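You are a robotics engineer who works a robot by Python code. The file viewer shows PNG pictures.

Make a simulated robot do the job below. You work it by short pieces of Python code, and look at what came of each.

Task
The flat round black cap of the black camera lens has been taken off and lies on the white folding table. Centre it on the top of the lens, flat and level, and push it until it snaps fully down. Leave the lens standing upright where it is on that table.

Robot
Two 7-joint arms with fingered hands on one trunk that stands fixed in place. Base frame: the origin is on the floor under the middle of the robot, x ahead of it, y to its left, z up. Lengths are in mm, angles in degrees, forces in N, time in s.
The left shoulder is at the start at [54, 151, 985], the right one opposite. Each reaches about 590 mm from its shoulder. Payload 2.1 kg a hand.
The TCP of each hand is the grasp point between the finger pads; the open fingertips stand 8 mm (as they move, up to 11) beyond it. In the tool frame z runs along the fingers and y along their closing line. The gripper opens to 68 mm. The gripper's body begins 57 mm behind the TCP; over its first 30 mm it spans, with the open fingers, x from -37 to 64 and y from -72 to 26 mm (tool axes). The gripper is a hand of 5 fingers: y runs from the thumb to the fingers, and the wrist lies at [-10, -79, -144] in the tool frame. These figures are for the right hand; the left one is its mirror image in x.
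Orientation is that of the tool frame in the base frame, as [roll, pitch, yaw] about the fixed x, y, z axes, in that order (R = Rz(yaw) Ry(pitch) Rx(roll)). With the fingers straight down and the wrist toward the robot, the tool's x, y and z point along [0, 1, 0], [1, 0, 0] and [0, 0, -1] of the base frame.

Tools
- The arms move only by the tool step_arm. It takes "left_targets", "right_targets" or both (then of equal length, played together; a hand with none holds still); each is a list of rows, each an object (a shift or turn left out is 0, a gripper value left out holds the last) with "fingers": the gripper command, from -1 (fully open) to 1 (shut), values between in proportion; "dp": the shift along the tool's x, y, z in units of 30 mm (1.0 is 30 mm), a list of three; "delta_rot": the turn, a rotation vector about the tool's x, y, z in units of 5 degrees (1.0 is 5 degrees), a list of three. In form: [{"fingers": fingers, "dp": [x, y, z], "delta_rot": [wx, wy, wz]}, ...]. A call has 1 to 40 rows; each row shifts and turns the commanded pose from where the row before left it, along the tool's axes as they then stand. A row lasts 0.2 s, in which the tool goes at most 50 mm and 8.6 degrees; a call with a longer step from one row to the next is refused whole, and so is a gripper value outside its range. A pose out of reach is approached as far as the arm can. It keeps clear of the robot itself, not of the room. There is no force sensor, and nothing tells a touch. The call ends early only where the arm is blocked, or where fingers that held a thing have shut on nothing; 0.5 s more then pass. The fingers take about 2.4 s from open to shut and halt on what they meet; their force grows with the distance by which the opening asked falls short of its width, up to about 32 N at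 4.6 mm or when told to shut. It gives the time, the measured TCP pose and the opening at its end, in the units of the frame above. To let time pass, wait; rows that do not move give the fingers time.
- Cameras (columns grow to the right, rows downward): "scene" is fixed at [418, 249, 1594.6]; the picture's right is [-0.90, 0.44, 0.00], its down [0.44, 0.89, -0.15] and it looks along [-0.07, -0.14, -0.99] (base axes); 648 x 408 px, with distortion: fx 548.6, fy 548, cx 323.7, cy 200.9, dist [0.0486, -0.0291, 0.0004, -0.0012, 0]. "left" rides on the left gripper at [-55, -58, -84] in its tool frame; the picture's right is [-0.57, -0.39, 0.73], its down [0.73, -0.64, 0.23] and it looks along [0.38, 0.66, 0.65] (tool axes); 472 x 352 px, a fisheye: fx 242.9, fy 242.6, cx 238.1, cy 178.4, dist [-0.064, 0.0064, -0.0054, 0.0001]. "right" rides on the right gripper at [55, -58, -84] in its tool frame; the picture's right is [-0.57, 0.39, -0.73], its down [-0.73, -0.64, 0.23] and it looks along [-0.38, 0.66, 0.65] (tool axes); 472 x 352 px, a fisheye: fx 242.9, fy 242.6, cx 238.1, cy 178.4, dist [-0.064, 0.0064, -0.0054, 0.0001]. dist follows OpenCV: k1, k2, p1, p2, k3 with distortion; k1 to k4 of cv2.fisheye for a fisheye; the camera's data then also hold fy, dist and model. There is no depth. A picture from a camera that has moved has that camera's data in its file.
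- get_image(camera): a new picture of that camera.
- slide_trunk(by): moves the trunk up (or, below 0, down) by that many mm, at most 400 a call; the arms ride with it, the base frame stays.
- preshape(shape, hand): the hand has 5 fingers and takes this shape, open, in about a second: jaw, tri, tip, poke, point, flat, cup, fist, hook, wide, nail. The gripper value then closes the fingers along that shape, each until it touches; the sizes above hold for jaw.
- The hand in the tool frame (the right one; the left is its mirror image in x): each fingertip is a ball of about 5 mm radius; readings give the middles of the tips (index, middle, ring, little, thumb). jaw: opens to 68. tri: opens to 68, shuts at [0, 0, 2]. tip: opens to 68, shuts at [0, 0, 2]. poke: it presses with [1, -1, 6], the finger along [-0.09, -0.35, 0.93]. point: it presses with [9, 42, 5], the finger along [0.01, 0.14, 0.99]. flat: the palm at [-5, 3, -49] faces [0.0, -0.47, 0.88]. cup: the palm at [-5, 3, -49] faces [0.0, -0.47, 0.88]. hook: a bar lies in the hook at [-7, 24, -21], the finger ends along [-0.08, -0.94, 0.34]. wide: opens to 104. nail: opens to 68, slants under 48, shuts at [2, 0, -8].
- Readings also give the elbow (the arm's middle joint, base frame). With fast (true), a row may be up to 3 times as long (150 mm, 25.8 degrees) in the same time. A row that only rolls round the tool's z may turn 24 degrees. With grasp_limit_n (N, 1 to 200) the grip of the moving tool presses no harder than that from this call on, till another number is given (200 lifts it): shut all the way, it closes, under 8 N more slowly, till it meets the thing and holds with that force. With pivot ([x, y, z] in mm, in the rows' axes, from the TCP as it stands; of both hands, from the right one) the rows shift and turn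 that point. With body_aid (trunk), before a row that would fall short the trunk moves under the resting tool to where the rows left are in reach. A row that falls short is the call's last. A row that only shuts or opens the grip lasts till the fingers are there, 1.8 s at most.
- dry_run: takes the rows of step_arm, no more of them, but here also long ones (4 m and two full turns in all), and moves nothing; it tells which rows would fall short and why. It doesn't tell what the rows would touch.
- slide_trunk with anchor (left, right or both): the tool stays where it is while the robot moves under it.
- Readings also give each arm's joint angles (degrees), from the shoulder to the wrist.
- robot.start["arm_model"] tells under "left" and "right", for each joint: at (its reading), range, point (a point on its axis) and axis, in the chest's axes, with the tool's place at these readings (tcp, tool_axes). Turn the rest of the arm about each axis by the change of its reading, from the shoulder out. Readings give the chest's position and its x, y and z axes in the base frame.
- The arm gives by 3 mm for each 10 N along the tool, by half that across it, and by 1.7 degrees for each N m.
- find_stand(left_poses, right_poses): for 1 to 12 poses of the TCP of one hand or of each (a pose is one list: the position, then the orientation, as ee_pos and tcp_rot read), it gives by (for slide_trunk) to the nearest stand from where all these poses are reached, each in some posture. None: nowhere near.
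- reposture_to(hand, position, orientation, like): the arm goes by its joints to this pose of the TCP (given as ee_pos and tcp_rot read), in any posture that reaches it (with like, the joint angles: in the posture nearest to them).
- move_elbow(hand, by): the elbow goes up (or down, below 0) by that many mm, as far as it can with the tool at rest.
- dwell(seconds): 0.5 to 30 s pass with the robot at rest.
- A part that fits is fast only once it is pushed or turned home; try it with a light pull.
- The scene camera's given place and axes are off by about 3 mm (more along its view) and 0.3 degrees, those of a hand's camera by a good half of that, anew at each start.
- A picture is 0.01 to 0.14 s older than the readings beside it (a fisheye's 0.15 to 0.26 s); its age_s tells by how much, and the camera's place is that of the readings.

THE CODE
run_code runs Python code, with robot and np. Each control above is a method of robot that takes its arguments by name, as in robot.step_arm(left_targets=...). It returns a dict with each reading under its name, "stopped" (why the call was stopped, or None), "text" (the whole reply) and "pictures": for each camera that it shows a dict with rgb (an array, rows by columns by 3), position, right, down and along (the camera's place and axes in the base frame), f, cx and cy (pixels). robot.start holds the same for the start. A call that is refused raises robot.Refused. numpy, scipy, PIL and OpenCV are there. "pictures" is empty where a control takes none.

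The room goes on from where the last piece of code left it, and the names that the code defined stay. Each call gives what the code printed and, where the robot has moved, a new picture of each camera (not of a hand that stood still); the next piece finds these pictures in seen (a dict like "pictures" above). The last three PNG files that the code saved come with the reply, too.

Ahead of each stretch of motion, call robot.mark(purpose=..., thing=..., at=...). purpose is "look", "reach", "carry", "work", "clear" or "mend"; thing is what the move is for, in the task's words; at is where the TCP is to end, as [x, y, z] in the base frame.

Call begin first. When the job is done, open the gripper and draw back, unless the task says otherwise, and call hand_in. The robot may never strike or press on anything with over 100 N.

Request:
begin()

```text
The code runs in /workdir/runs/start0.
time_s: 0.0
left_ee_pos: [295.4, 292.5, 935.4]
left_tcp_rot: [-179.9, 0.0, 90.0]
left_finger_gap: 67.9
left_shape: jaw
left_fingertips: [[-4.4, 38.1, 2.1], [7.2, 39.2, 3.1], [18.2, 39.8, -0.1], [28.0, 37.0, -13.0], [0.2, -39.1, 1.3]]
left_joint angles: [17.5, 73.1, 33.1, 125.4, 79.9, -101.5, 25.6]
left_elbow: [83.2, 363.6, 939.4]
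right_ee_pos: [415.5, -6.2, 963.3]
right_tcp_rot: [-179.9, 0.2, 90.0]
right_finger_gap: 67.9
right_shape: jaw
right_fingertips: [[4.3, 38.7, 2.1], [-7.3, 39.2, 3.1], [-18.0, 39.0, -0.1], [-27.5, 36.9, -11.4], [0.2, -39.8, 1.1]]
right_joint angles: [96.0, 11.0, -53.3, 90.7, 47.9, -111.6, 58.1]
right_elbow: [273.1, -172.5, 986.7]
trunk travel left (down, up): [-227.0, 677.0]
chest position: [38.4, 2.1, 987.8]
chest axes: [[0.988, -0.0003, -0.1545], [0.0, 1.0, -0.0018], [0.1545, 0.0018, 0.988]]
at 0 s; pictures: scene, right, left
```

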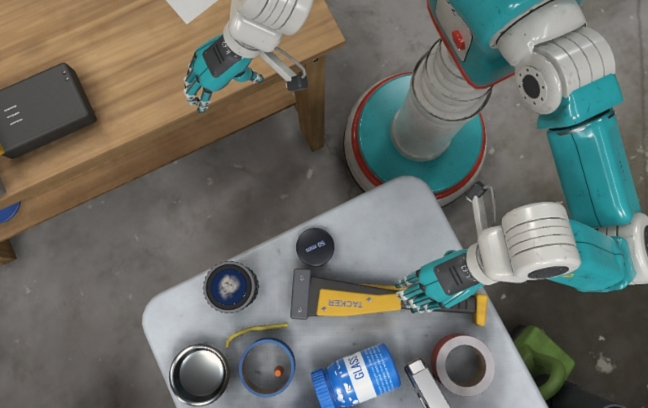

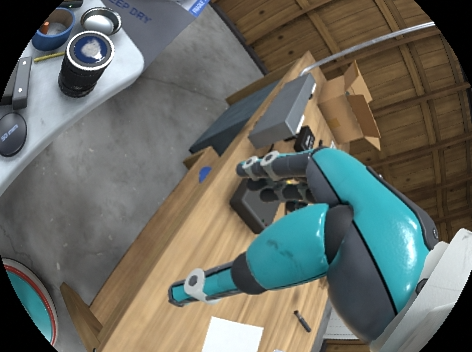

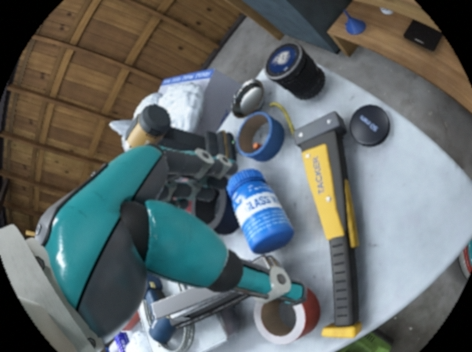

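```python
import numpy as np, cv2
from PIL import Image
S=robot.start
print(S.keys())
for k,p in S['pictures'].items():
    print(k,{a:(b if a!='rgb' else b.shape) for a,b in p.items()})
print(S['arm_model'])
def crop(p,x0,y0,x1,y1,s,name):
    im=Image.fromarray(p['rgb'][y0:y1,x0:x1]).resize(((x1-x0)*s,(y1-y0)*s),Image.BICUBIC); im.save(name)
P0=S['pictures']
crop(P0['scene'],190,210,350,330,7,'a.png')
crop(P0['left'],250,25,410,165,7,'b.png')
crop(P0['right'],0,10,140,170,7,'c.png')
```

```text
dict_keys(['stopped', 'text', 'time_s', 'left_ee_pos', 'left_tcp_rot', 'left_finger_gap', 'left_shape', 'left_fingertips', 'left_joint angles', 'left_elbow', 'right_ee_pos', 'right_tcp_rot', 'right_finger_gap', 'right_shape', 'right_fingertips', 'right_joint angles', 'right_elbow', 'trunk travel left (down, up)', 'chest position', 'chest axes', 'pictures', 'arm_model'])
scene {'position': array([ 418. ,  249. , 1594.6]), 'right': array([-0.8958,  0.4444,  0.    ]), 'down': array([ 0.4391,  0.8851, -0.1542]), 'along': array([-0.0685, -0.1382, -0.988 ]), 'f': 548.6, 'cx': 323.7, 'cy': 200.9, 'fy': 548.0, 'dist': array([ 0.0486, -0.0291,  0.0004, -0.0012,  0.    ]), 'model': 'radial', 'age_s': 0.09, 'rgb': (408, 648, 3)}
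right {'position': array([ 357.7,   50. , 1048. ]), 'right': array([ 0.3877, -0.5637,  0.7293]), 'down': array([-0.6396, -0.7343, -0.2275]), 'along': array([ 0.6637, -0.3783, -0.6453]), 'f': 242.9, 'cx': 238.1, 'cy': 178.4, 'fy': 242.6, 'dist': array([-0.064 ,  0.0064, -0.0054,  0.0001]), 'model': 'fisheye', 'age_s': 0.226, 'rgb': (352, 472, 3)}
left {'position': array([ 237. ,  239.7, 1019.6]), 'right': array([-0.387 , -0.5677, -0.7266]), 'down': array([-0.6424,  0.7313, -0.2292]), 'along': array([ 0.6616,  0.378 , -0.6477]), 'f': 242.9, 'cx': 238.1, 'cy': 178.4, 'fy': 242.6, 'dist': array([-0.064 ,  0.0064, -0.0054,  0.0001]), 'model': 'fisheye', 'age_s': 0.194, 'rgb': (352, 472, 3)}
{'left': {'at': [17.48, 73.08, 33.14, 125.38, 79.85, -101.54, 25.64], 'range': [[-66.0, 170.0], [-23.0, 147.0], [-147.0, 147.0], [2.0, 144.0], [-164.0, 164.0], [-115.0, 115.0], [-172.0, 172.0]], 'point': [[15.5, 89.9, -0.1], [15.5, 149.1, 0.0], [21.3, 211.8, -18.0], [51.0, 362.1, -41.0], [92.5, 356.8, 14.3], [156.8, 298.5, 120.4], [196.4, 298.6, 82.2]], 'axis': [[0.0003, -1.0, -0.0018], [0.9524, -0.0003, 0.3047], [-0.0884, -0.9572, 0.2755], [0.7649, -0.2424, -0.5968], [-0.4691, 0.4255, -0.7739], [-0.2999, -0.901, -0.3135], [-0.72, -0.0018, 0.6939]], 'slides': [False, False, False, False, False, False, False], 'tcp': [257.7, 288.9, -9.2], 'tool_axes': [[-0.0004, 1.0, 0.0022], [0.9875, 0.0, 0.1574], [0.1574, 0.0023, -0.9875]]}, 'right': {'at': [96.02, 10.98, -53.33, 90.68, 47.86, -111.59, 58.13], 'range': [[-66.0, 170.0], [-23.0, 147.0], [-147.0, 147.0], [2.0, 144.0], [-164.0, 164.0], [-115.0, 115.0], [-172.0, 172.0]], 'point': [[15.6, -93.5, -0.4], [15.6, -152.6, -0.5], [79.5, -165.1, 6.5], [230.9, -174.3, 38.4], [260.5, -128.0, 80.7], [270.8, -19.9, 164.3], [310.4, -19.8, 126.2]], 'axis':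 [[0.0003, -1.0, -0.0018], [0.1093, 0.0018, -0.994], [0.9758, -0.1905, 0.107], [-0.2006, -0.5878, 0.7837], [0.0748, 0.7885, 0.6105], [0.5896, -0.5287, 0.6106], [0.7203, 0.0022, -0.6937]], 'slides': [False, False, False, False, False, False, False], 'tcp': [371.7, -9.7, 34.8], 'tool_axes': [[-0.001, 1.0, 0.0021], [0.9875, 0.0006, 0.1578], [0.1578, 0.0022, -0.9875]]}}
at 0 s; pictures: a.png, b.png, c.png
```

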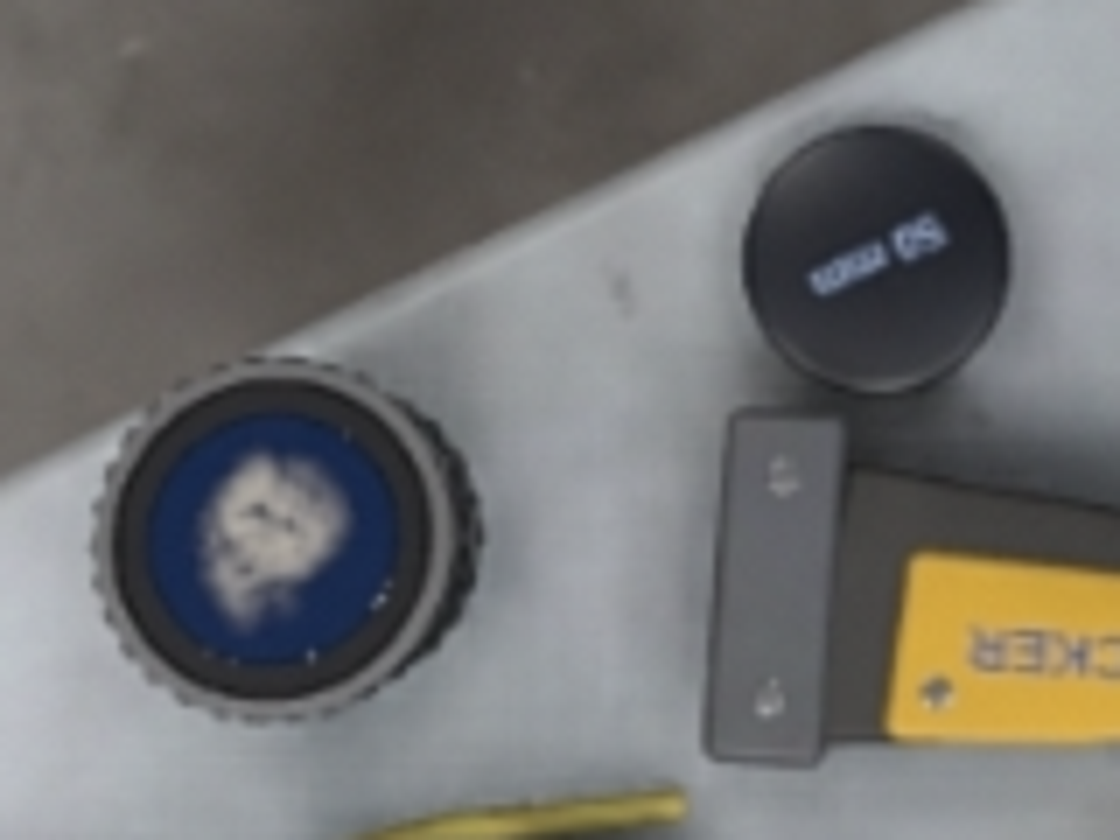

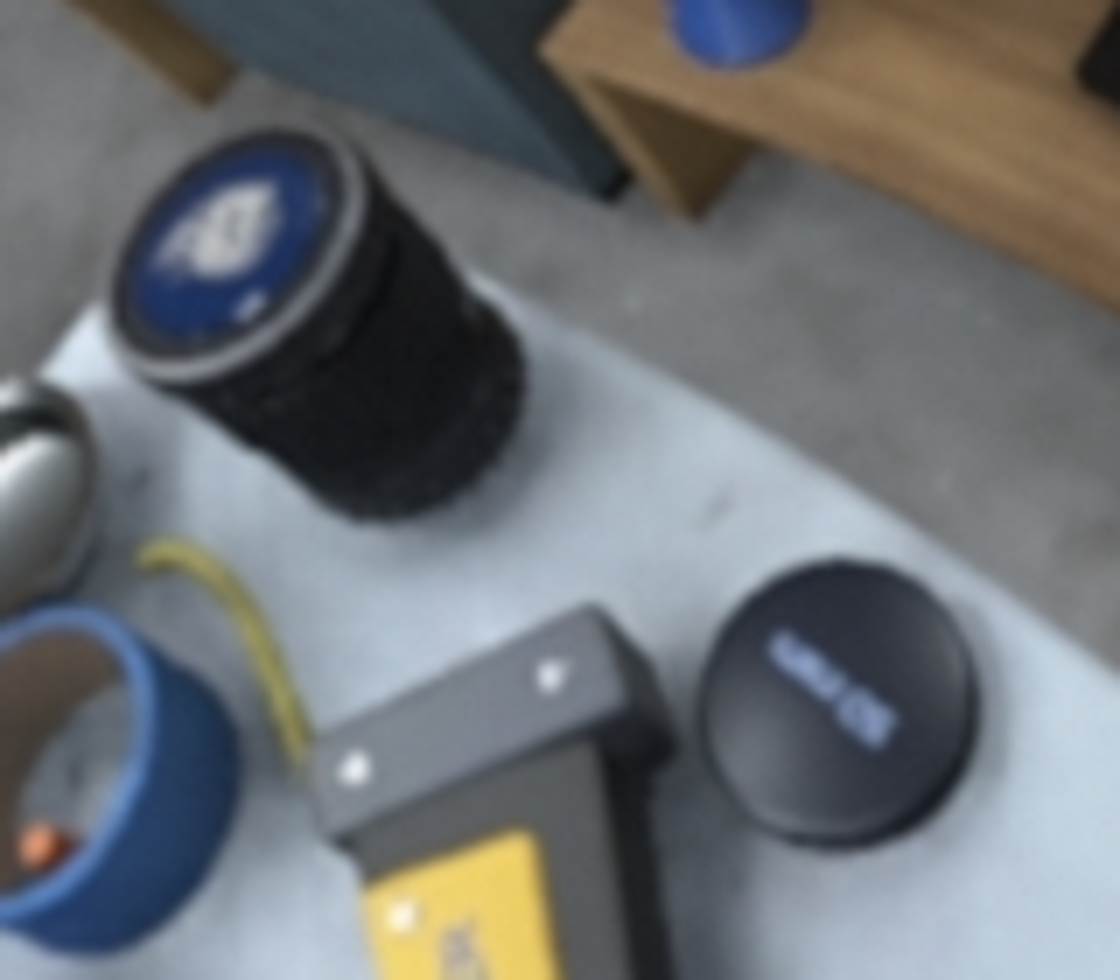

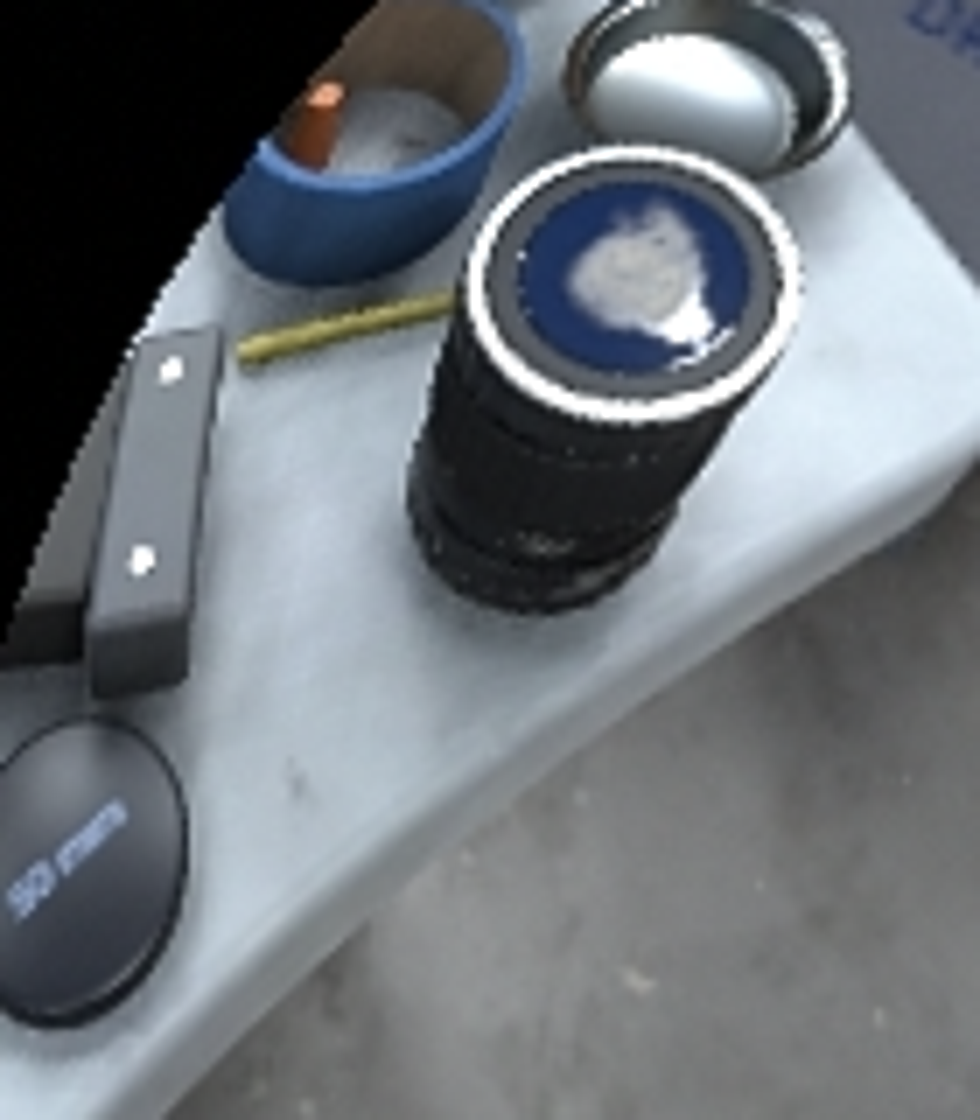

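```python
from scipy.optimize import least_squares
from scipy.spatial.transform import Rotation as Rot
def Kof(p): return np.array([[p['f'],0,p['cx']],[0,p['fy'],p['cy']],[0,0,1.]])
def Rof(p): return np.array([p['right'],p['down'],p['along']],float)
def ray(p,uv):
    uv=np.array(uv,float).reshape(-1,1,2)
    if p['model']=='fisheye': n=cv2.fisheye.undistortPoints(uv,Kof(p),np.array(p['dist'],float))
    else: n=cv2.undistortPoints(uv,Kof(p),np.array(p['dist'],float))
    n=n.reshape(-1,2); d=np.c_[n,np.ones(len(n))]@Rof(p)
    return d/np.linalg.norm(d,axis=1)[:,None]
def proj(p,X):
    X=np.array(X,float).reshape(-1,3); c=(X-p['position'])@Rof(p).T
    k=p['dist']
    if p['model']=='fisheye':
        r=np.hypot(c[:,0],c[:,1]); th=np.arctan2(r,c[:,2])
        td=th*(1+k[0]*th**2+k[1]*th**4+k[2]*th**6+k[3]*th**8)
        x=c[:,0]/r*td;y=c[:,1]/r*td
    else:
        a=c[:,0]/c[:,2];b=c[:,1]/c[:,2];r2=a*a+b*b
        s=1+k[0]*r2+k[1]*r2**2+k[4]*r2**3
        x=a*s+2*k[2]*a*b+k[3]*(r2+2*a*a); y=b*s+k[2]*(r2+2*b*b)+2*k[3]*a*b
    return np.c_[p['f']*x+p['cx'],p['fy']*y+p['cy']]
def tri(obs):
    A=np.zeros((3,3));b=np.zeros(3)
    for p,uv in obs:
        d=ray(p,uv)[0];M=np.eye(3)-np.outer(d,d);A+=M;b+=M@p['position']
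    X=np.linalg.solve(A,b)
    return X.round(1),[ (proj(p,X)[0]-uv).round(1) for p,uv in obs]
def onz(p,uv,z):
    d=ray(p,uv); return p['position']+d*((z-p['position'][2])/d[:,2])[:,None]
def c2(x0,y0,s): return lambda u,v:np.array([x0+(u+.5)/s-.5,y0+(v+.5)/s-.5])
a=c2(190,210,7);b=c2(250,25,7);c=c2(0,10,7)
sc,lf,rt=P0['scene'],P0['left'],P0['right']
print('lens top',tri([(sc,a(273,540)),(lf,b(233,245)),(rt,c(634,280))]))
print('cap',tri([(sc,a(877,256)),(lf,b(834,693)),(rt,c(68,858))]))
print('mark',tri([(sc,a(620,290)),(lf,b(716,507)),(rt,c(296,780))]))
print('rivet1',tri([(sc,a(783,476)),(lf,b(552,677)),(rt,c(142,559))]))
print('rivet2',tri([(sc,a(768,699)),(lf,b(354,768)),(rt,c(171,369))]))
```

```text
lens top (array([537.9, 192. , 804.2]), [array([1.5, 1.6]), array([ 0.3, -1. ]), array([0.8, 0.6])])
cap (array([401.6, 190.1, 730.1]), [array([1.6, 1.7]), array([ 0.4, -1.8]), array([0.5, 0.7])])
mark (array([456.6, 170.6, 722.5]), [array([1.7, 1.7]), array([ 0.3, -1.3]), array([1. , 0.6])])
rivet1 (array([441. , 225.6, 752.4]), [array([1.8, 1.8]), array([ 0.6, -1.9]), array([0.6, 0.5])])
rivet2 (array([464.5, 266.5, 754. ]), [array([1.8, 1.7]), array([ 0.8, -1.8]), array([0.5, 0.1])])
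at 0 s; pictures: none, as the robot has not moved
```

```python
def grab(cam,n=6):
    acc=None
    for i in range(n):
        r=robot.get_image(camera=cam); p=r['pictures'][cam]
        acc=p['rgb'].astype(float) if acc is None else acc+p['rgb']
    p=dict(p); p['avg']=acc/n; p['rgb']=np.clip(acc/n+.5,0,255).astype(np.uint8); p['r']={k:v for k,v in r.items() if k!='pictures'}
    return p
def cropg(p,x0,y0,x1,y1,s,name,g=0.6,pts=None):
    A=p.get('avg',p['rgb']).astype(np.float32)[y0:y1,x0:x1]
    A=cv2.resize(A,None,fx=s,fy=s,interpolation=cv2.INTER_CUBIC)
    A=(255*(np.clip(A,0,255)/255)**g).astype(np.uint8).copy()
    if pts is not None:
        cols=[(255,0,0),(0,255,0),(255,255,0),(0,255,255),(255,0,255),(255,128,0)]
        for i,q in enumerate(pts):
            for u,v in q: cv2.circle(A,(int(round((u-x0+.5)*s-.5)),int(round((v-y0+.5)*s-.5))),1,cols[i%6],-1)
    Image.fromarray(A).save(name)
sc=grab('scene');lf=grab('left');rt=grab('right')
print(sc['r'])
cropg(sc,195,215,345,320,8,'a.png')
cropg(lf,255,30,400,155,8,'b.png')
cropg(rt,0,20,125,165,8,'c.png')
```

```text
{'stopped': None, 'text': 'taken', 'taken': ''}
at 0 s; pictures: a.png, b.png, c.png
```

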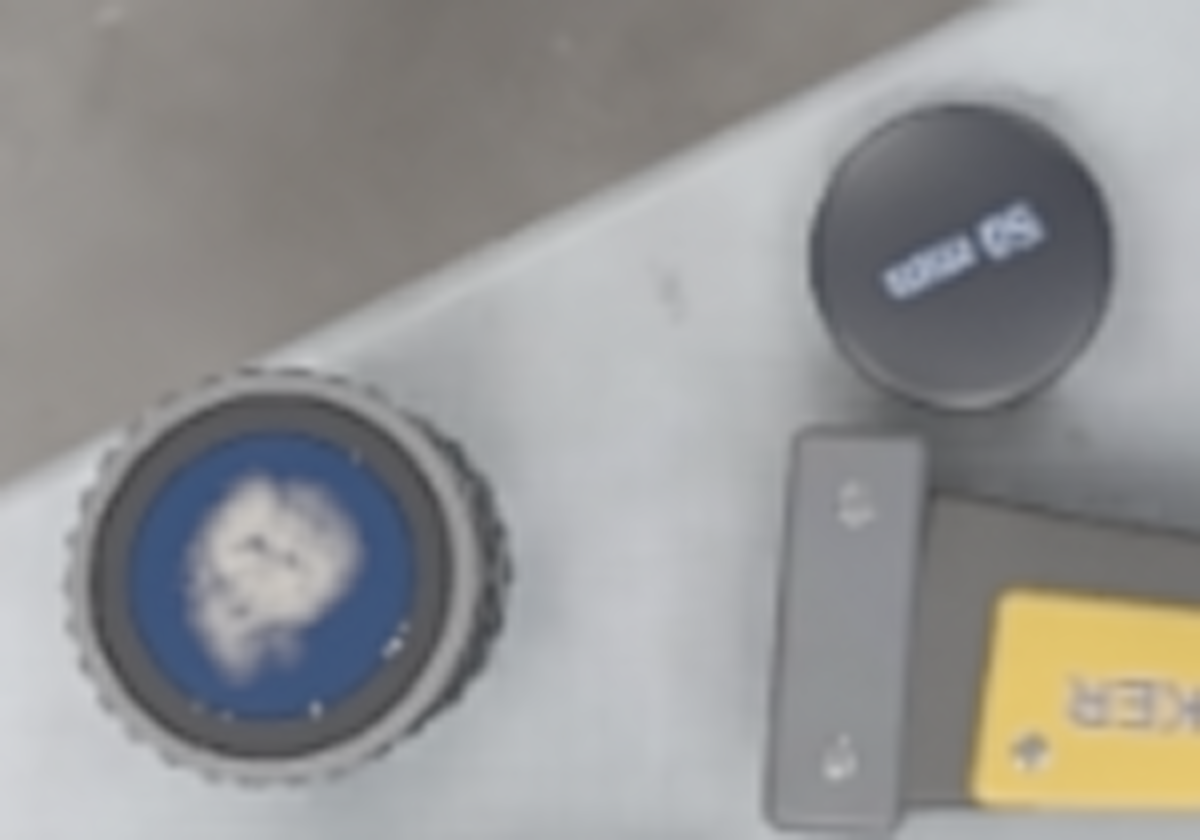

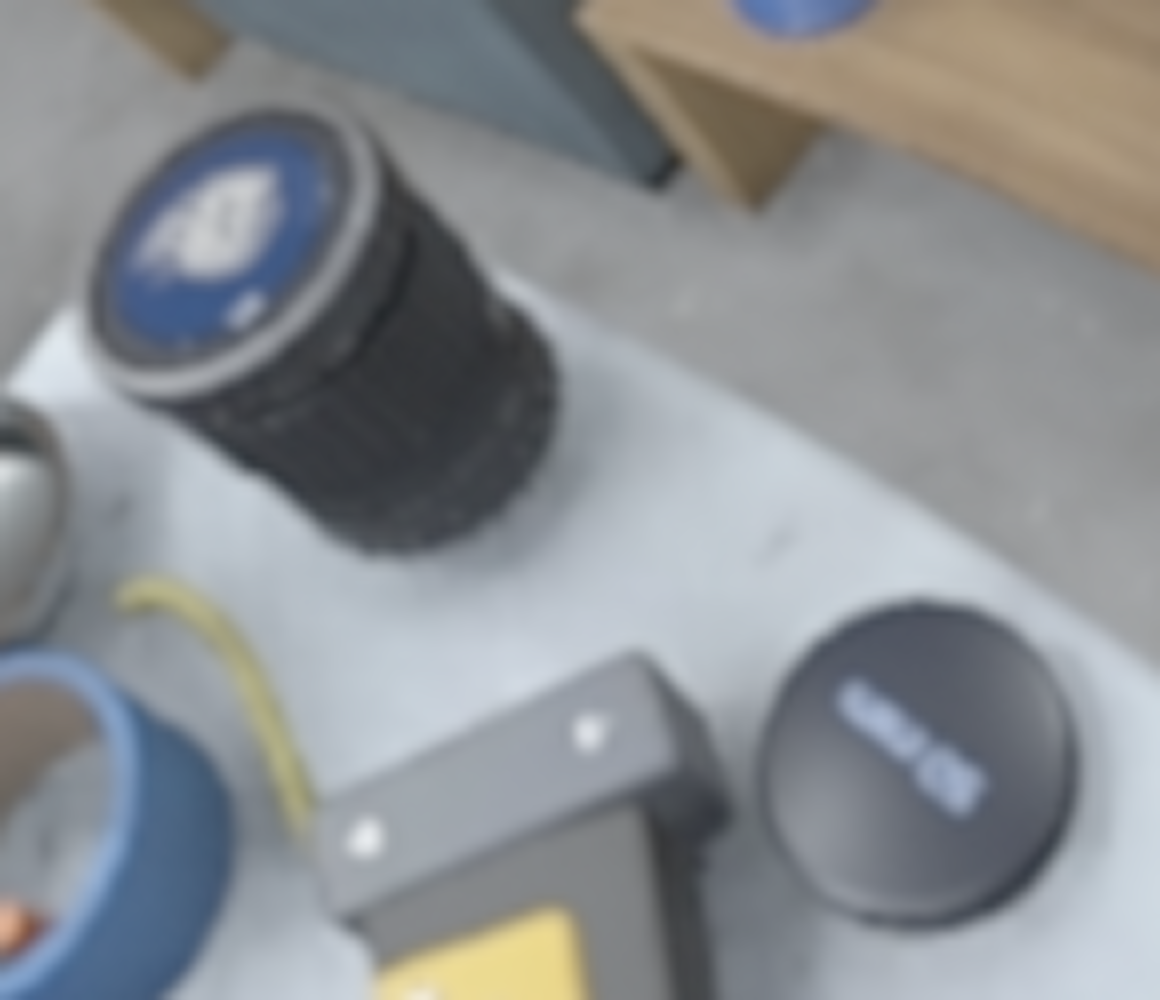

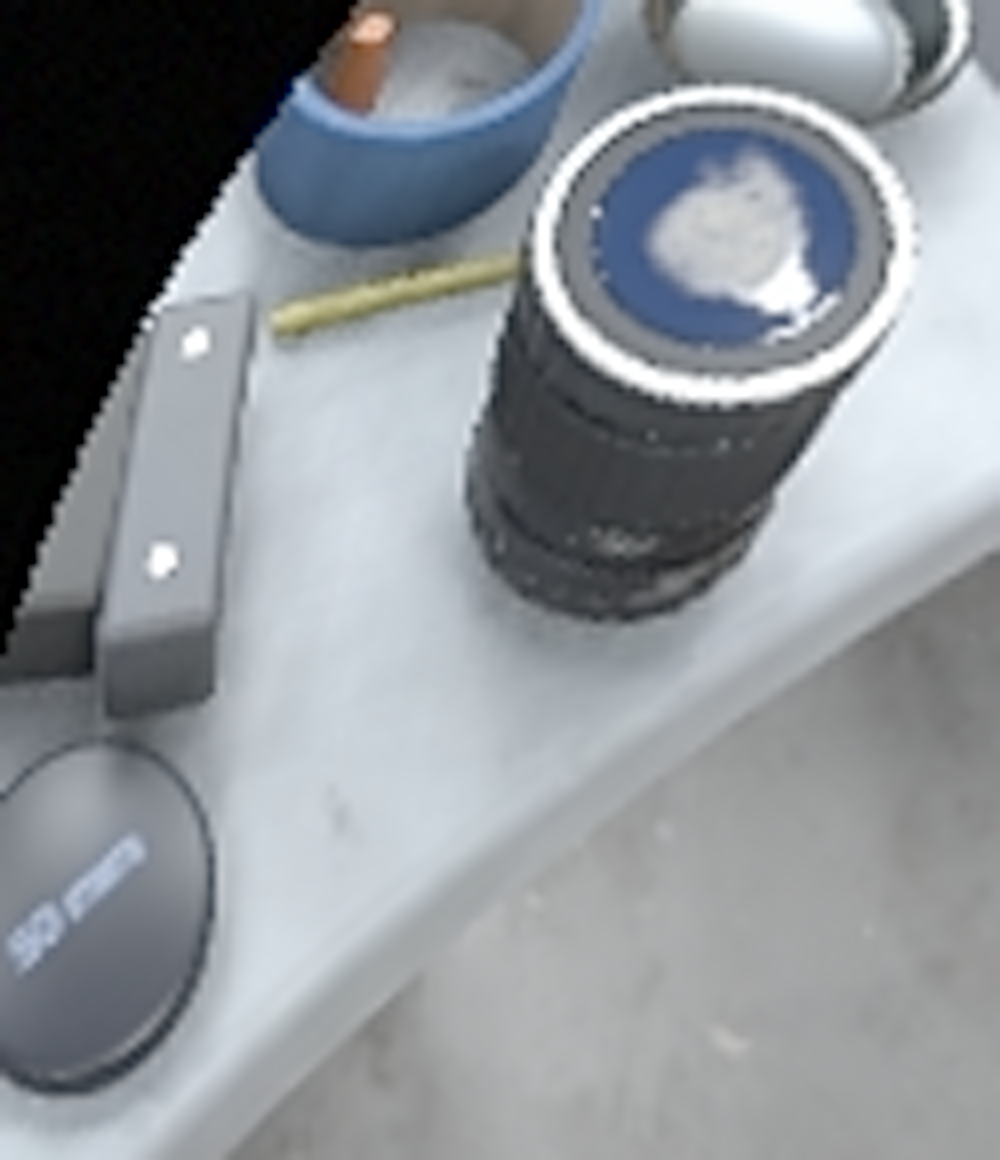

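```python
a=c2(195,215,8)
print('tacker',onz(sc,[a(795,428),a(928,432),a(930,485),a(1200,535)],752).round(1))
print('cap',onz(sc,[a(962,257),a(810,257),a(1114,257),a(962,103),a(962,411)],730).round(1))
print('lens',onz(sc,[a(272,575),a(90,575),a(454,575)],804).round(1))
def RR(rpy): return Rot.from_euler('xyz',rpy,degrees=True)
st=dict(S)
def pose(s=None):
    s=s or st
    return np.array(s['left_ee_pos'],float),RR(s['left_tcp_rot'])
def rows_to(wps,step=30,rstep=6,start=None,fingers=None):
    p,R=start or pose(); rows=[]
    for w in wps:
        q=np.array(w[0],float);Q=w[1] if isinstance(w[1],Rot) else RR(w[1]); sp=w[2] if len(w)>2 else step
        rv=(R.inv()*Q).as_rotvec()
        n=int(max(1,np.ceil(np.linalg.norm(q-p)/sp),np.ceil(np.degrees(np.linalg.norm(rv))/rstep)))
        d=(q-p)/n
        for i in range(n):
            r={'dp':list(R.inv().apply(d)/30),'delta_rot':list(np.degrees(rv)/n/5)}
            if fingers is not None: r['fingers']=fingers
            rows.append(r); R=R*Rot.from_rotvec(rv/n)
        p=q
    return rows
def show(r):
    global st
    st.update({k:v for k,v in r.items() if k!='pictures'})
    print({k:v for k,v in r.items() if k.startswith('left') or k in('stopped','time_s','chest position')})
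for yaw in (70,55,40):
    rows=rows_to([([401,190,790],[180,0,yaw]),([401,190,730],[180,0,yaw]),([410,190,835],[180,0,yaw]),([538,192,835],[180,0,yaw]),([538,192,810],[180,0,yaw])])
    print(yaw,len(rows),robot.dry_run(left_targets=rows)['text'])
```

```text
tacker [[446.3 203.9 752. ]
 [423.9 215.8 752. ]
 [428.  225.  752. ]
 [386.2 256.2 752. ]]
cap [[403.  187.3 730. ]
 [429.8 174.  730. ]
 [376.2 200.6 730. ]
 [389.6 159.9 730. ]
 [416.3 214.3 730. ]]
lens [[538.8 188.6 804. ]
 [567.6 174.2 804. ]
 [510.  203.  804. ]]
70 19 every row is in reach
left fingertips at the last pose, as now bent (base frame): [[571.0, 174.0, 810.0], [575.0, 184.0, 809.0], [579.0, 194.0, 812.0], [581.0, 205.0, 825.0], [500.0, 204.0, 811.0]]
55 19 left hand would fall short: row 18 (row 18: the arm is stretched; short by 11.0 mm and 0.0 degrees; the last pose is in reach with the trunk moved by -100.0 mm; with body_aid the robot looks for a place from which the rows are in reach)
left fingertips at the last pose, as now bent (base frame): [[565.0, 166.0, 809.0], [572.0, 175.0, 808.0], [579.0, 184.0, 811.0], [583.0, 193.0, 824.0], [504.0, 214.0, 810.0]]
40 21 left hand would fall short: row 19, 20 (row 19: the arm is stretched; short by 4.0 mm and 0.0 degrees; no clear posture reaches the last pose from here; it does with the tool turned by [19.0, -23.0, 0.0] degrees about the base axes; with body_aid the robot looks for a place from which the rows are in reach)
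left fingertips at the last pose, as now bent (base frame): [[558.0, 159.0, 810.0], [567.0, 166.0, 809.0], [575.0, 173.0, 812.0], [582.0, 181.0, 825.0], [511.0, 221.0, 811.0]]
at 0 s; pictures: scene
```

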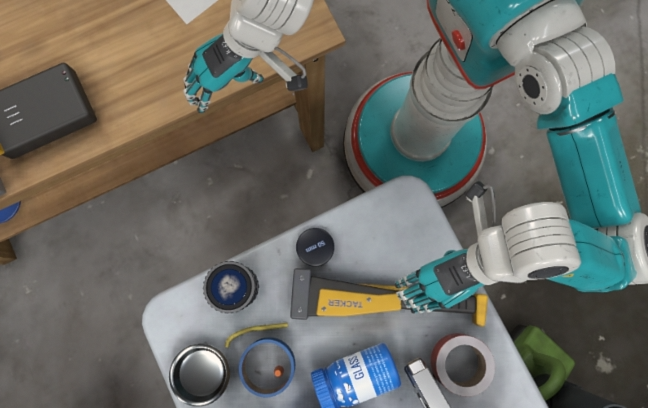

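```python
robot.mark(purpose='reach',thing='lens cap',at=[401,190,729])
show(robot.preshape(shape='tri',hand='left'))
r=robot.step_arm(left_targets=rows_to([([401,190,775],[180,0,50])],step=25,fingers=-1)); show(r)
L1=grab('left');L1['st']=dict(st); lf['st']=dict(S)
cropg(L1,0,0,472,352,2,'a.png',g=.8)
print(proj(L1,[[401,190,730],[538,192,804]]))
```

```text
{'stopped': None, 'time_s': 0.9, 'left_ee_pos': [295.5, 292.5, 935.0], 'left_tcp_rot': [-179.9, 0.0, 90.0], 'left_finger_gap': 64.2, 'left_shape': 'tri', 'left_fingertips': [[-5.9, 37.5, 2.2], [5.8, 39.3, 3.0], [17.4, -5.3, -33.1], [24.3, -6.1, -35.4], [0.2, -39.1, 1.3]], 'left_joint angles': [17.4, 73.0, 33.1, 125.4, 79.8, -101.5, 25.6], 'left_elbow': [81.3, 364.1, 939.1], 'chest position': [38.4, 2.1, 987.8]}
{'stopped': None, 'time_s': 3.3, 'left_ee_pos': [401.4, 190.8, 776.1], 'left_tcp_rot': [179.9, 0.0, 50.0], 'left_finger_gap': 64.2, 'left_shape': 'tri', 'left_fingertips': [[-5.9, 37.5, 2.2], [5.8, 39.3, 3.0], [16.6, -4.1, -36.5], [24.4, -5.5, -39.8], [0.2, -39.1, 1.3]], 'left_joint angles': [41.7, 49.4, -25.1, 99.6, 67.5, -72.0, -15.3], 'left_elbow': [153.5, 308.9, 870.8], "left joints allow a turn about the tool's z of": [90.0, -90.0], 'chest position': [38.9, 2.4, 988.5]}
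[[303.89120135 230.63693987]
 [123.30429645 194.78754283]]
at 3 s; pictures: scene, left, a.png
```

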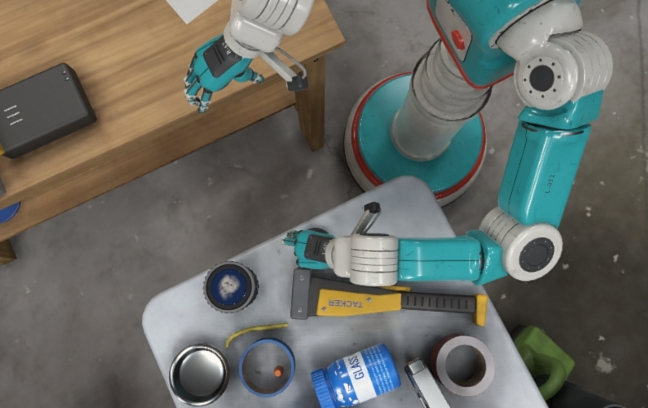

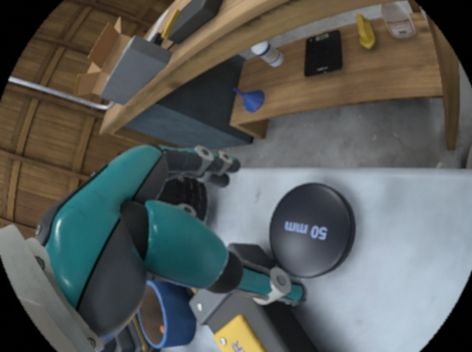

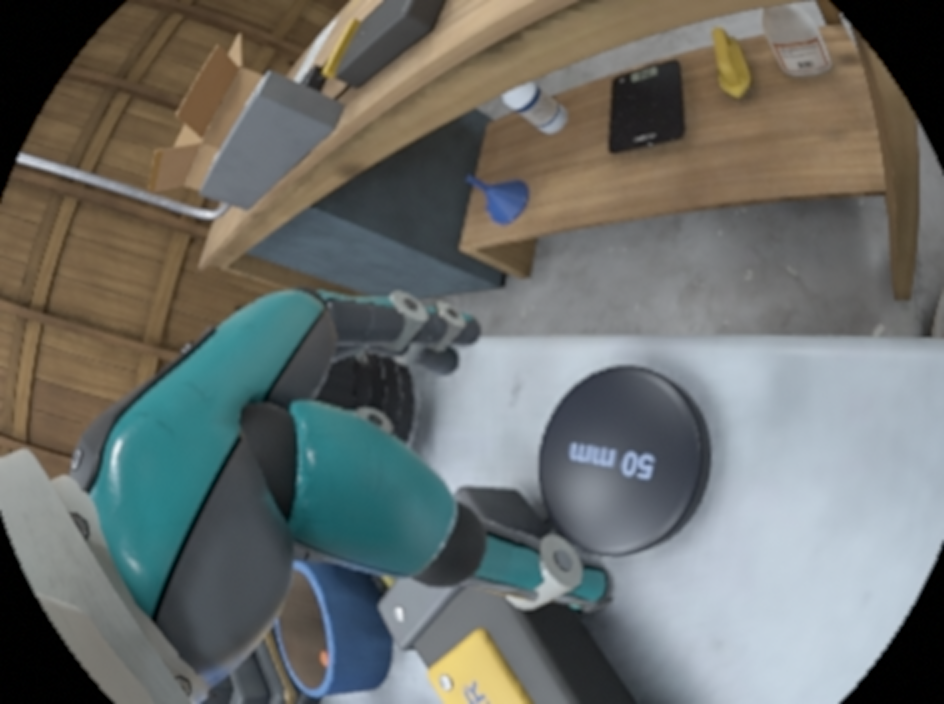

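```python
def circ(c,r,n=72,nrm=None):
    t=np.linspace(0,2*np.pi,n,endpoint=False)
    return np.array(c,float)+r*np.c_[np.cos(t),np.sin(t),0*t]
def ball(p,X,r=5,n=24):
    d=X-p['position'];d/=np.linalg.norm(d);u=np.cross(d,[0,1,0.]);u/=np.linalg.norm(u);v=np.cross(d,u)
    t=np.linspace(0,2*np.pi,n,endpoint=False)
    return proj(p,X+r*(np.outer(np.cos(t),u)+np.outer(np.sin(t),v)))
def tips(s):
    p,R=pose(s); return p+R.apply(s['left_fingertips'])
T=tips(st)
print({k:v for k,v in L1.items() if k in('position','right','down','along')})
p,R=pose();print(R.inv().apply(L1['position']-p),R.inv().apply(Rof(L1)))
p,R=pose(S);print(R.inv().apply(lf['position']-p),R.inv().apply(Rof(lf)))
cropg(L1,245,165,375,315,7,'a.png',g=.6,pts=[ball(L1,T[4])])
cropg(L1,180,135,300,352,5,'b.png',g=.7,pts=[ball(L1,T[0]),ball(L1,T[1])])
R1=grab('right');S1=grab('scene')
cropg(R1,0,20,125,190,6,'c.png',g=.7,pts=[ball(R1,T[0]),ball(R1,T[1]),ball(R1,T[4])])
```

```text
{'position': array([320.4, 185.5, 859.9]), 'right': array([-0.6582, -0.185 , -0.7297]), 'down': array([-0.0198,  0.9732, -0.2289]), 'along': array([ 0.7525, -0.1362, -0.6443])}
[-56.12583193 -58.49647773 -83.90222335] [[-0.56480103 -0.38656772  0.72902642]
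 [ 0.73278726 -0.64112711  0.22778137]
 [ 0.37936242  0.66287059  0.64545791]]
[-52.8        -58.5468677  -84.09794458] [[-0.5677     -0.38573125  0.72727434]
 [ 0.7313     -0.64199899  0.23032085]
 [ 0.378       0.66272944  0.6465443 ]]
at 3 s; pictures: a.png, b.png, c.png
```

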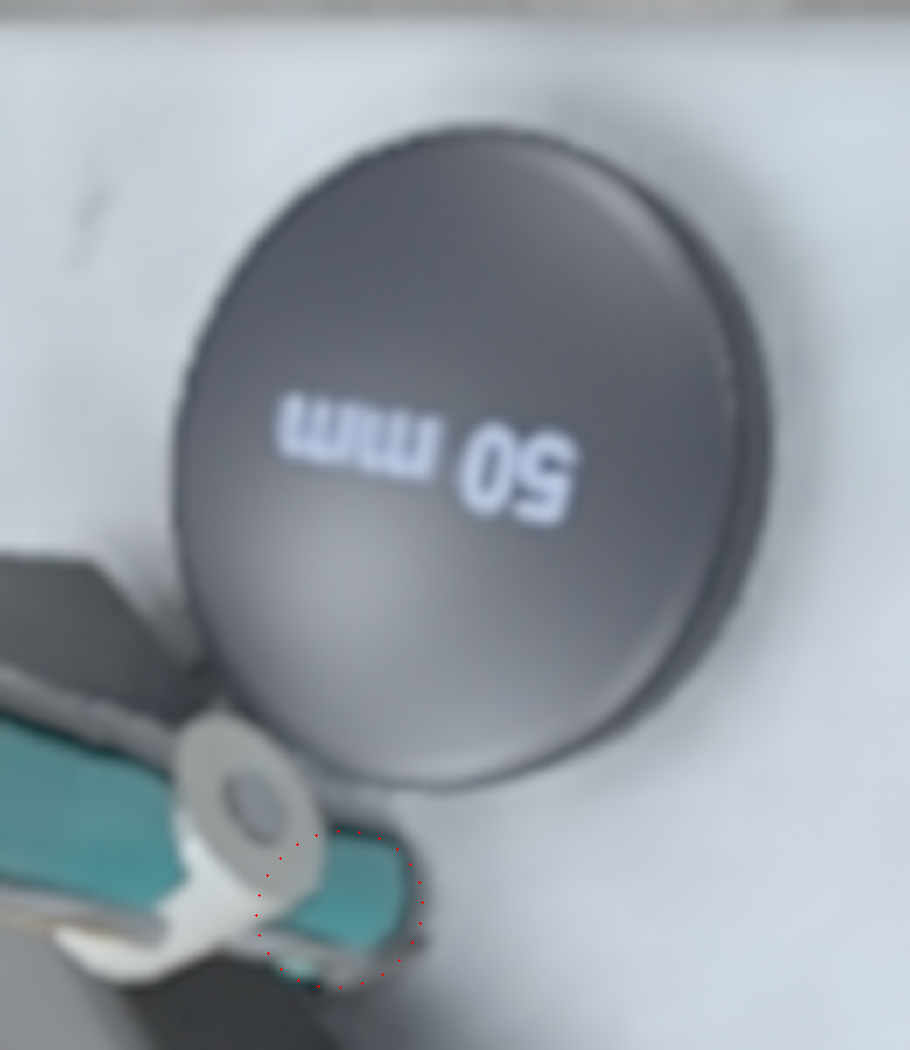

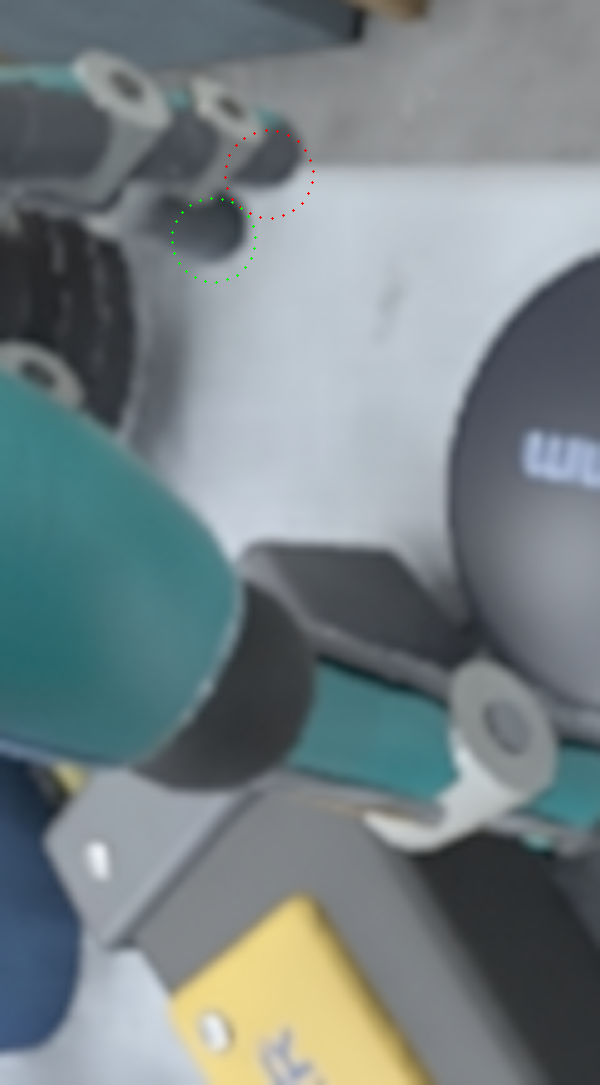

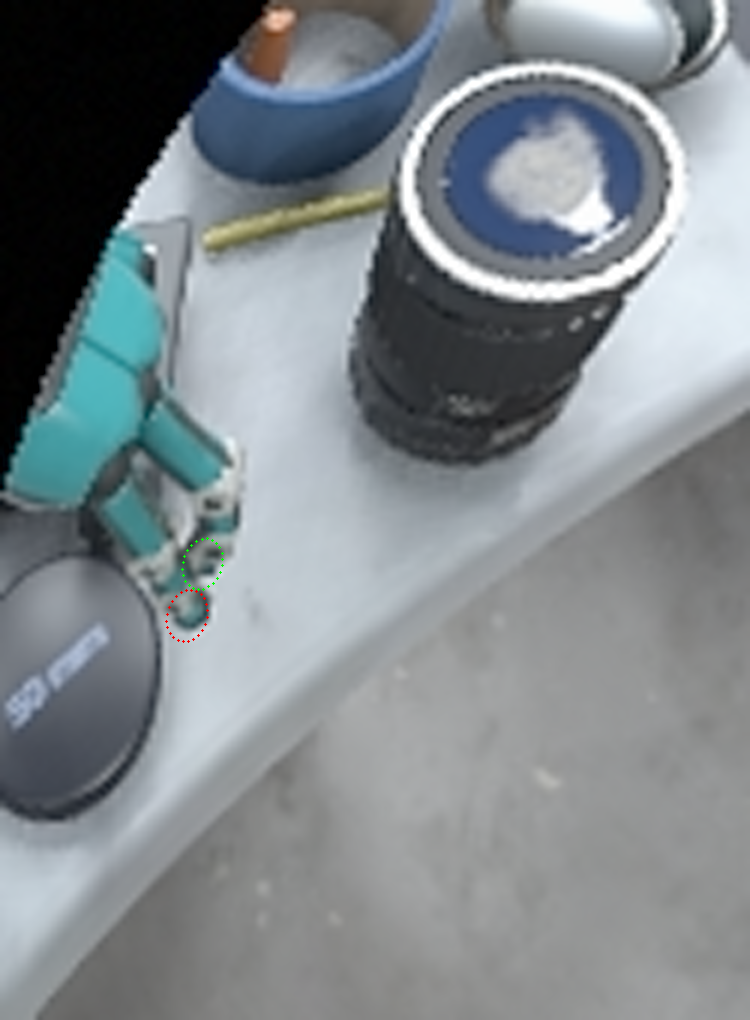

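```python
print(r['text'])
print(r['pictures'].keys(), seen.keys())
for q in (seen['left'],L1,lf,P0['left'],rt,R1): print(q['position'],q['along'])
cropg(lf,180,135,320,315,5,'a.png',g=.7,pts=[ball(lf,t) for t in tips(S)])
cropg(L1,180,135,320,315,5,'b.png',g=.7,pts=[ball(L1,t) for t in tips(st)])
d=robot.dry_run(left_targets=[{'dp':[0,0,0]}]);print(d)
```

```text
time_s: 3.3
left_ee_pos: [401.4, 190.8, 776.1]
left_tcp_rot: [179.9, 0.0, 50.0]
left_finger_gap: 64.2
left_shape: tri
left_fingertips: [[-5.9, 37.5, 2.2], [5.8, 39.3, 3.0], [16.6, -4.1, -36.5], [24.4, -5.5, -39.8], [0.2, -39.1, 1.3]]
left_joint angles: [41.7, 49.4, -25.1, 99.6, 67.5, -72.0, -15.3]
left_elbow: [153.5, 308.9, 870.8]
right_ee_pos: [415.1, -5.8, 963.4]
right_tcp_rot: [-179.9, 0.3, 90.0]
right_finger_gap: 67.9
right_shape: jaw
right_fingertips: [[4.3, 38.7, 2.1], [-7.3, 39.2, 3.1], [-18.0, 39.0, -0.1], [-27.5, 36.9, -11.4], [0.2, -39.8, 1.1]]
right_joint angles: [96.1, 10.8, -53.4, 90.8, 47.9, -111.8, 58.3]
right_elbow: [272.6, -173.7, 990.8]
left joints allow a turn about the tool's z of: [90.0, -90.0]
trunk travel left (down, up): [-227.0, 677.0]
chest position: [38.9, 2.4, 988.5]
chest axes: [[0.9879, -0.0002, -0.155], [0.0, 1.0, -0.0014], [0.155, 0.0014, 0.9879]]
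dict_keys([]) dict_keys(['scene', 'right', 'left'])
[320.4 185.5 859.9] [ 0.7525 -0.1362 -0.6443]
[320.4 185.5 859.9] [ 0.7525 -0.1362 -0.6443]
[ 237.   239.7 1019.6] [ 0.6616  0.378  -0.6477]
[ 237.   239.7 1019.6] [ 0.6616  0.378  -0.6477]
[ 357.7   50.  1048. ] [ 0.6637 -0.3783 -0.6453]
[ 357.4   50.5 1048.1] [ 0.6634 -0.3791 -0.6452]
{'stopped': None, 'text': 'every row is in reach\nleft fingertips at the last pose, as now bent (base frame): [[425.0, 160.0, 775.0], [434.0, 169.0, 774.0], [407.0, 205.0, 813.0], [411.0, 211.0, 817.0], [370.0, 214.0, 776.0]]', 'every row is in reach': '', 'left fingertips at the last pose, as now bent (base frame)': [[425.0, 160.0, 775.0], [434.0, 169.0, 774.0], [407.0, 205.0, 813.0], [411.0, 211.0, 817.0], [370.0, 214.0, 776.0]], 'pictures': {}}
at 3 s; pictures: scene, a.png, b.png
```

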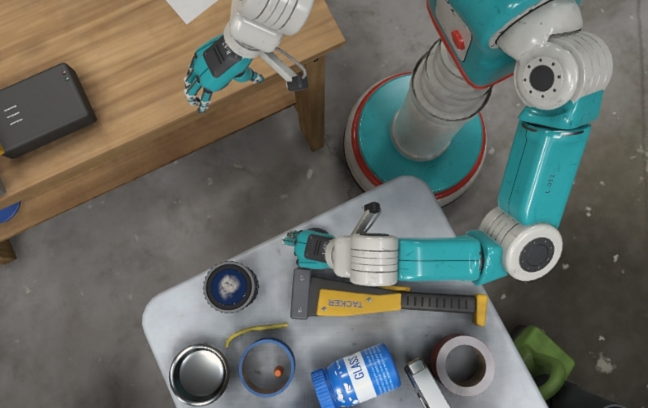

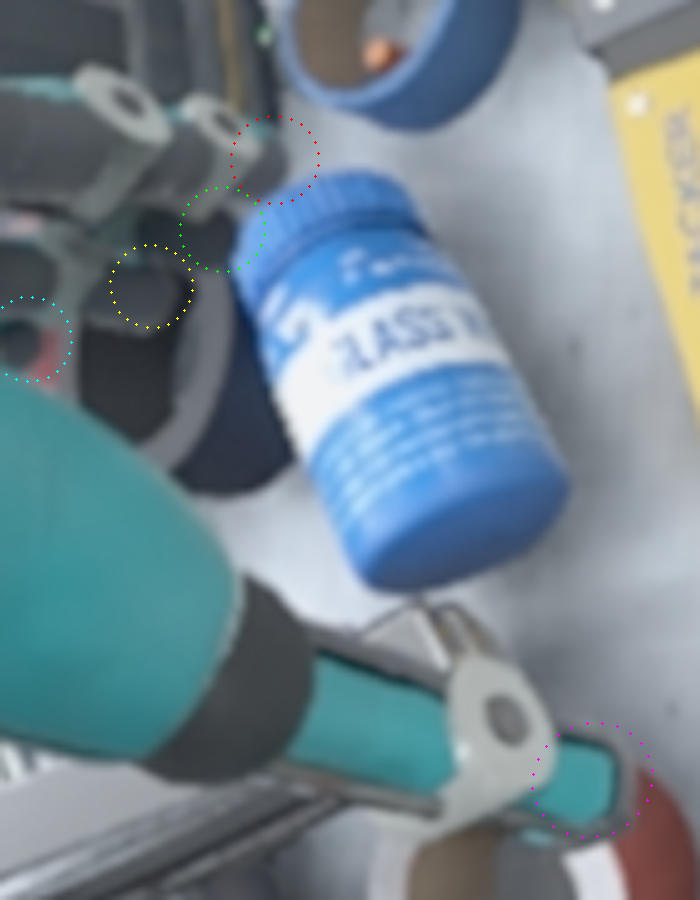

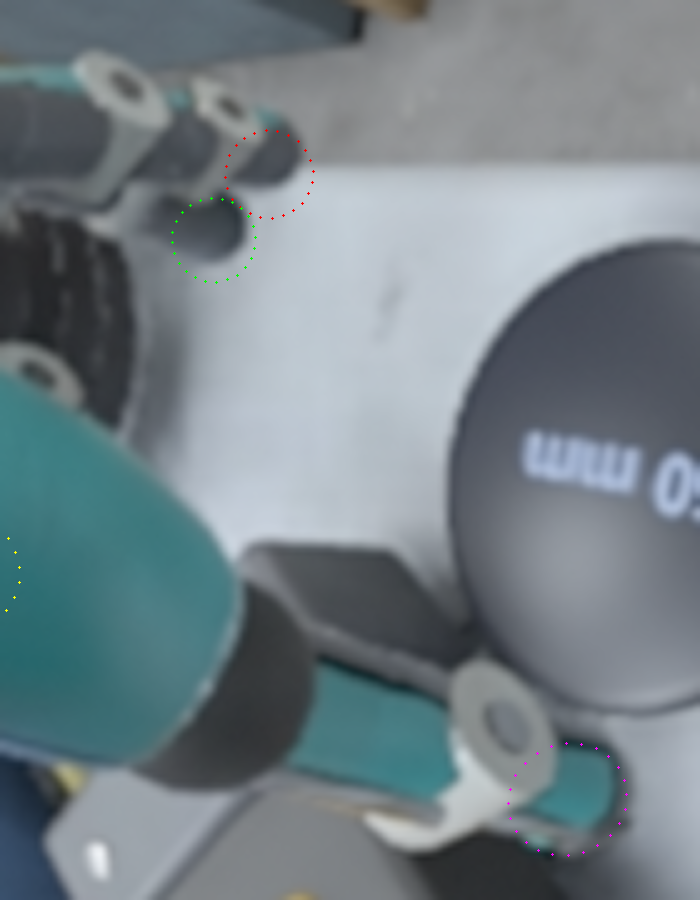

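```python
from scipy.ndimage import map_coordinates, gaussian_filter1d
from scipy.spatial import ConvexHull
def edges(p,curve,sign,w=3,chan=None,minc=4):
    A=p['avg']; G=A.mean(2) if chan is None else chan(A)
    c=curve.mean(0); t=np.roll(curve,-1,0)-np.roll(curve,1,0); n=np.c_[t[:,1],-t[:,0]]; n/=np.linalg.norm(n,axis=1)[:,None]
    n*=np.sign(((curve-c)*n).sum(1))[:,None]
    s=np.arange(-w,w+.01,.1); out=[]
    for q,m in zip(curve,n):
        xy=q+np.outer(s,m)
        if xy.min()<1 or xy[:,0].max()>A.shape[1]-2 or xy[:,1].max()>A.shape[0]-2: continue
        v=map_coordinates(G,[xy[:,1],xy[:,0]],order=3,mode='nearest'); g=sign*gaussian_filter1d(v,4,order=1,mode='nearest')*10
        i=g.argmax()
        if 4<i<len(s)-5 and g[i]>minc: out.append(xy[i])
    return np.array(out)
def ell(cx,cy,a_,b_,ang,n=72):
    t=np.linspace(0,2*np.pi,n,endpoint=False);an=np.radians(ang)
    x=a_*np.cos(t);y=b_*np.sin(t)
    return np.c_[cx+x*np.cos(an)-y*np.sin(an),cy+x*np.sin(an)+y*np.cos(an)]
def refine(p,curve,sign,ws=(4,2),**k):
    for w in ws:
        e=edges(p,curve,sign,w,**k)
        (x,y),(A,B),an=cv2.fitEllipse(e.astype(np.float32)); curve=ell(x,y,A/2,B/2,an)
    return e
blue=lambda A:A[...,2]-A[...,0]
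E={}
E['cap','sc']=refine(sc,proj(sc,circ([403,187.3,730],30)),1)
E['cap','lf']=refine(lf,proj(lf,circ([401.6,190.1,728],30.5))+[-.4,1.8],1)
E['cap','rt']=edges(rt,proj(rt,circ([401.6,190.1,727],31))+[-.5,-.7],1,3.5)
E['cap','L1']=refine(L1,proj(L1,circ([397,189,728],30.5)),1,ws=(7,3))
E['blue','sc']=refine(sc,proj(sc,circ([538.8,188.6,804],25.3)),-1,ws=(2.5,2),chan=blue)
E['blue','lf']=refine(lf,proj(lf,circ([537.9,192,804],25.3))+[-.3,1],-1,ws=(2.5,2),chan=blue,minc=2)
E['blue','rt']=refine(rt,proj(rt,circ([537.9,192,804],25.3))+[-.8,-.6],-1,ws=(2.5,2),chan=blue)
E['dark','sc']=refine(sc,proj(sc,circ([538.8,188.6,804],32.2)),1,ws=(2.5,2))
E['dark','lf']=refine(lf,proj(lf,circ([537.9,192,804],32.2))+[-.3,1],1,ws=(2.5,2))
E['dark','rt']=refine(rt,proj(rt,circ([537.9,192,804],32.2))+[-.8,-.6],1,ws=(2.5,2))
print({k:len(v) for k,v in E.items()})
cropg(L1,245,165,375,315,6,'a.png',pts=[E['cap','L1']])
cropg(lf,255,30,400,155,7,'b.png',pts=[E[k,'lf'] for k in('cap','blue','dark')])
cropg(rt,0,20,125,165,7,'c.png',pts=[E[k,'rt'] for k in('cap','blue','dark')])
```

```text
{('cap', 'sc'): 68, ('cap', 'lf'): 70, ('cap', 'rt'): 45, ('cap', 'L1'): 71, ('blue', 'sc'): 72, ('blue', 'lf'): 72, ('blue', 'rt'): 72, ('dark', 'sc'): 72, ('dark', 'lf'): 72, ('dark', 'rt'): 72}
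at 3 s; pictures: a.png, b.png, c.png
```

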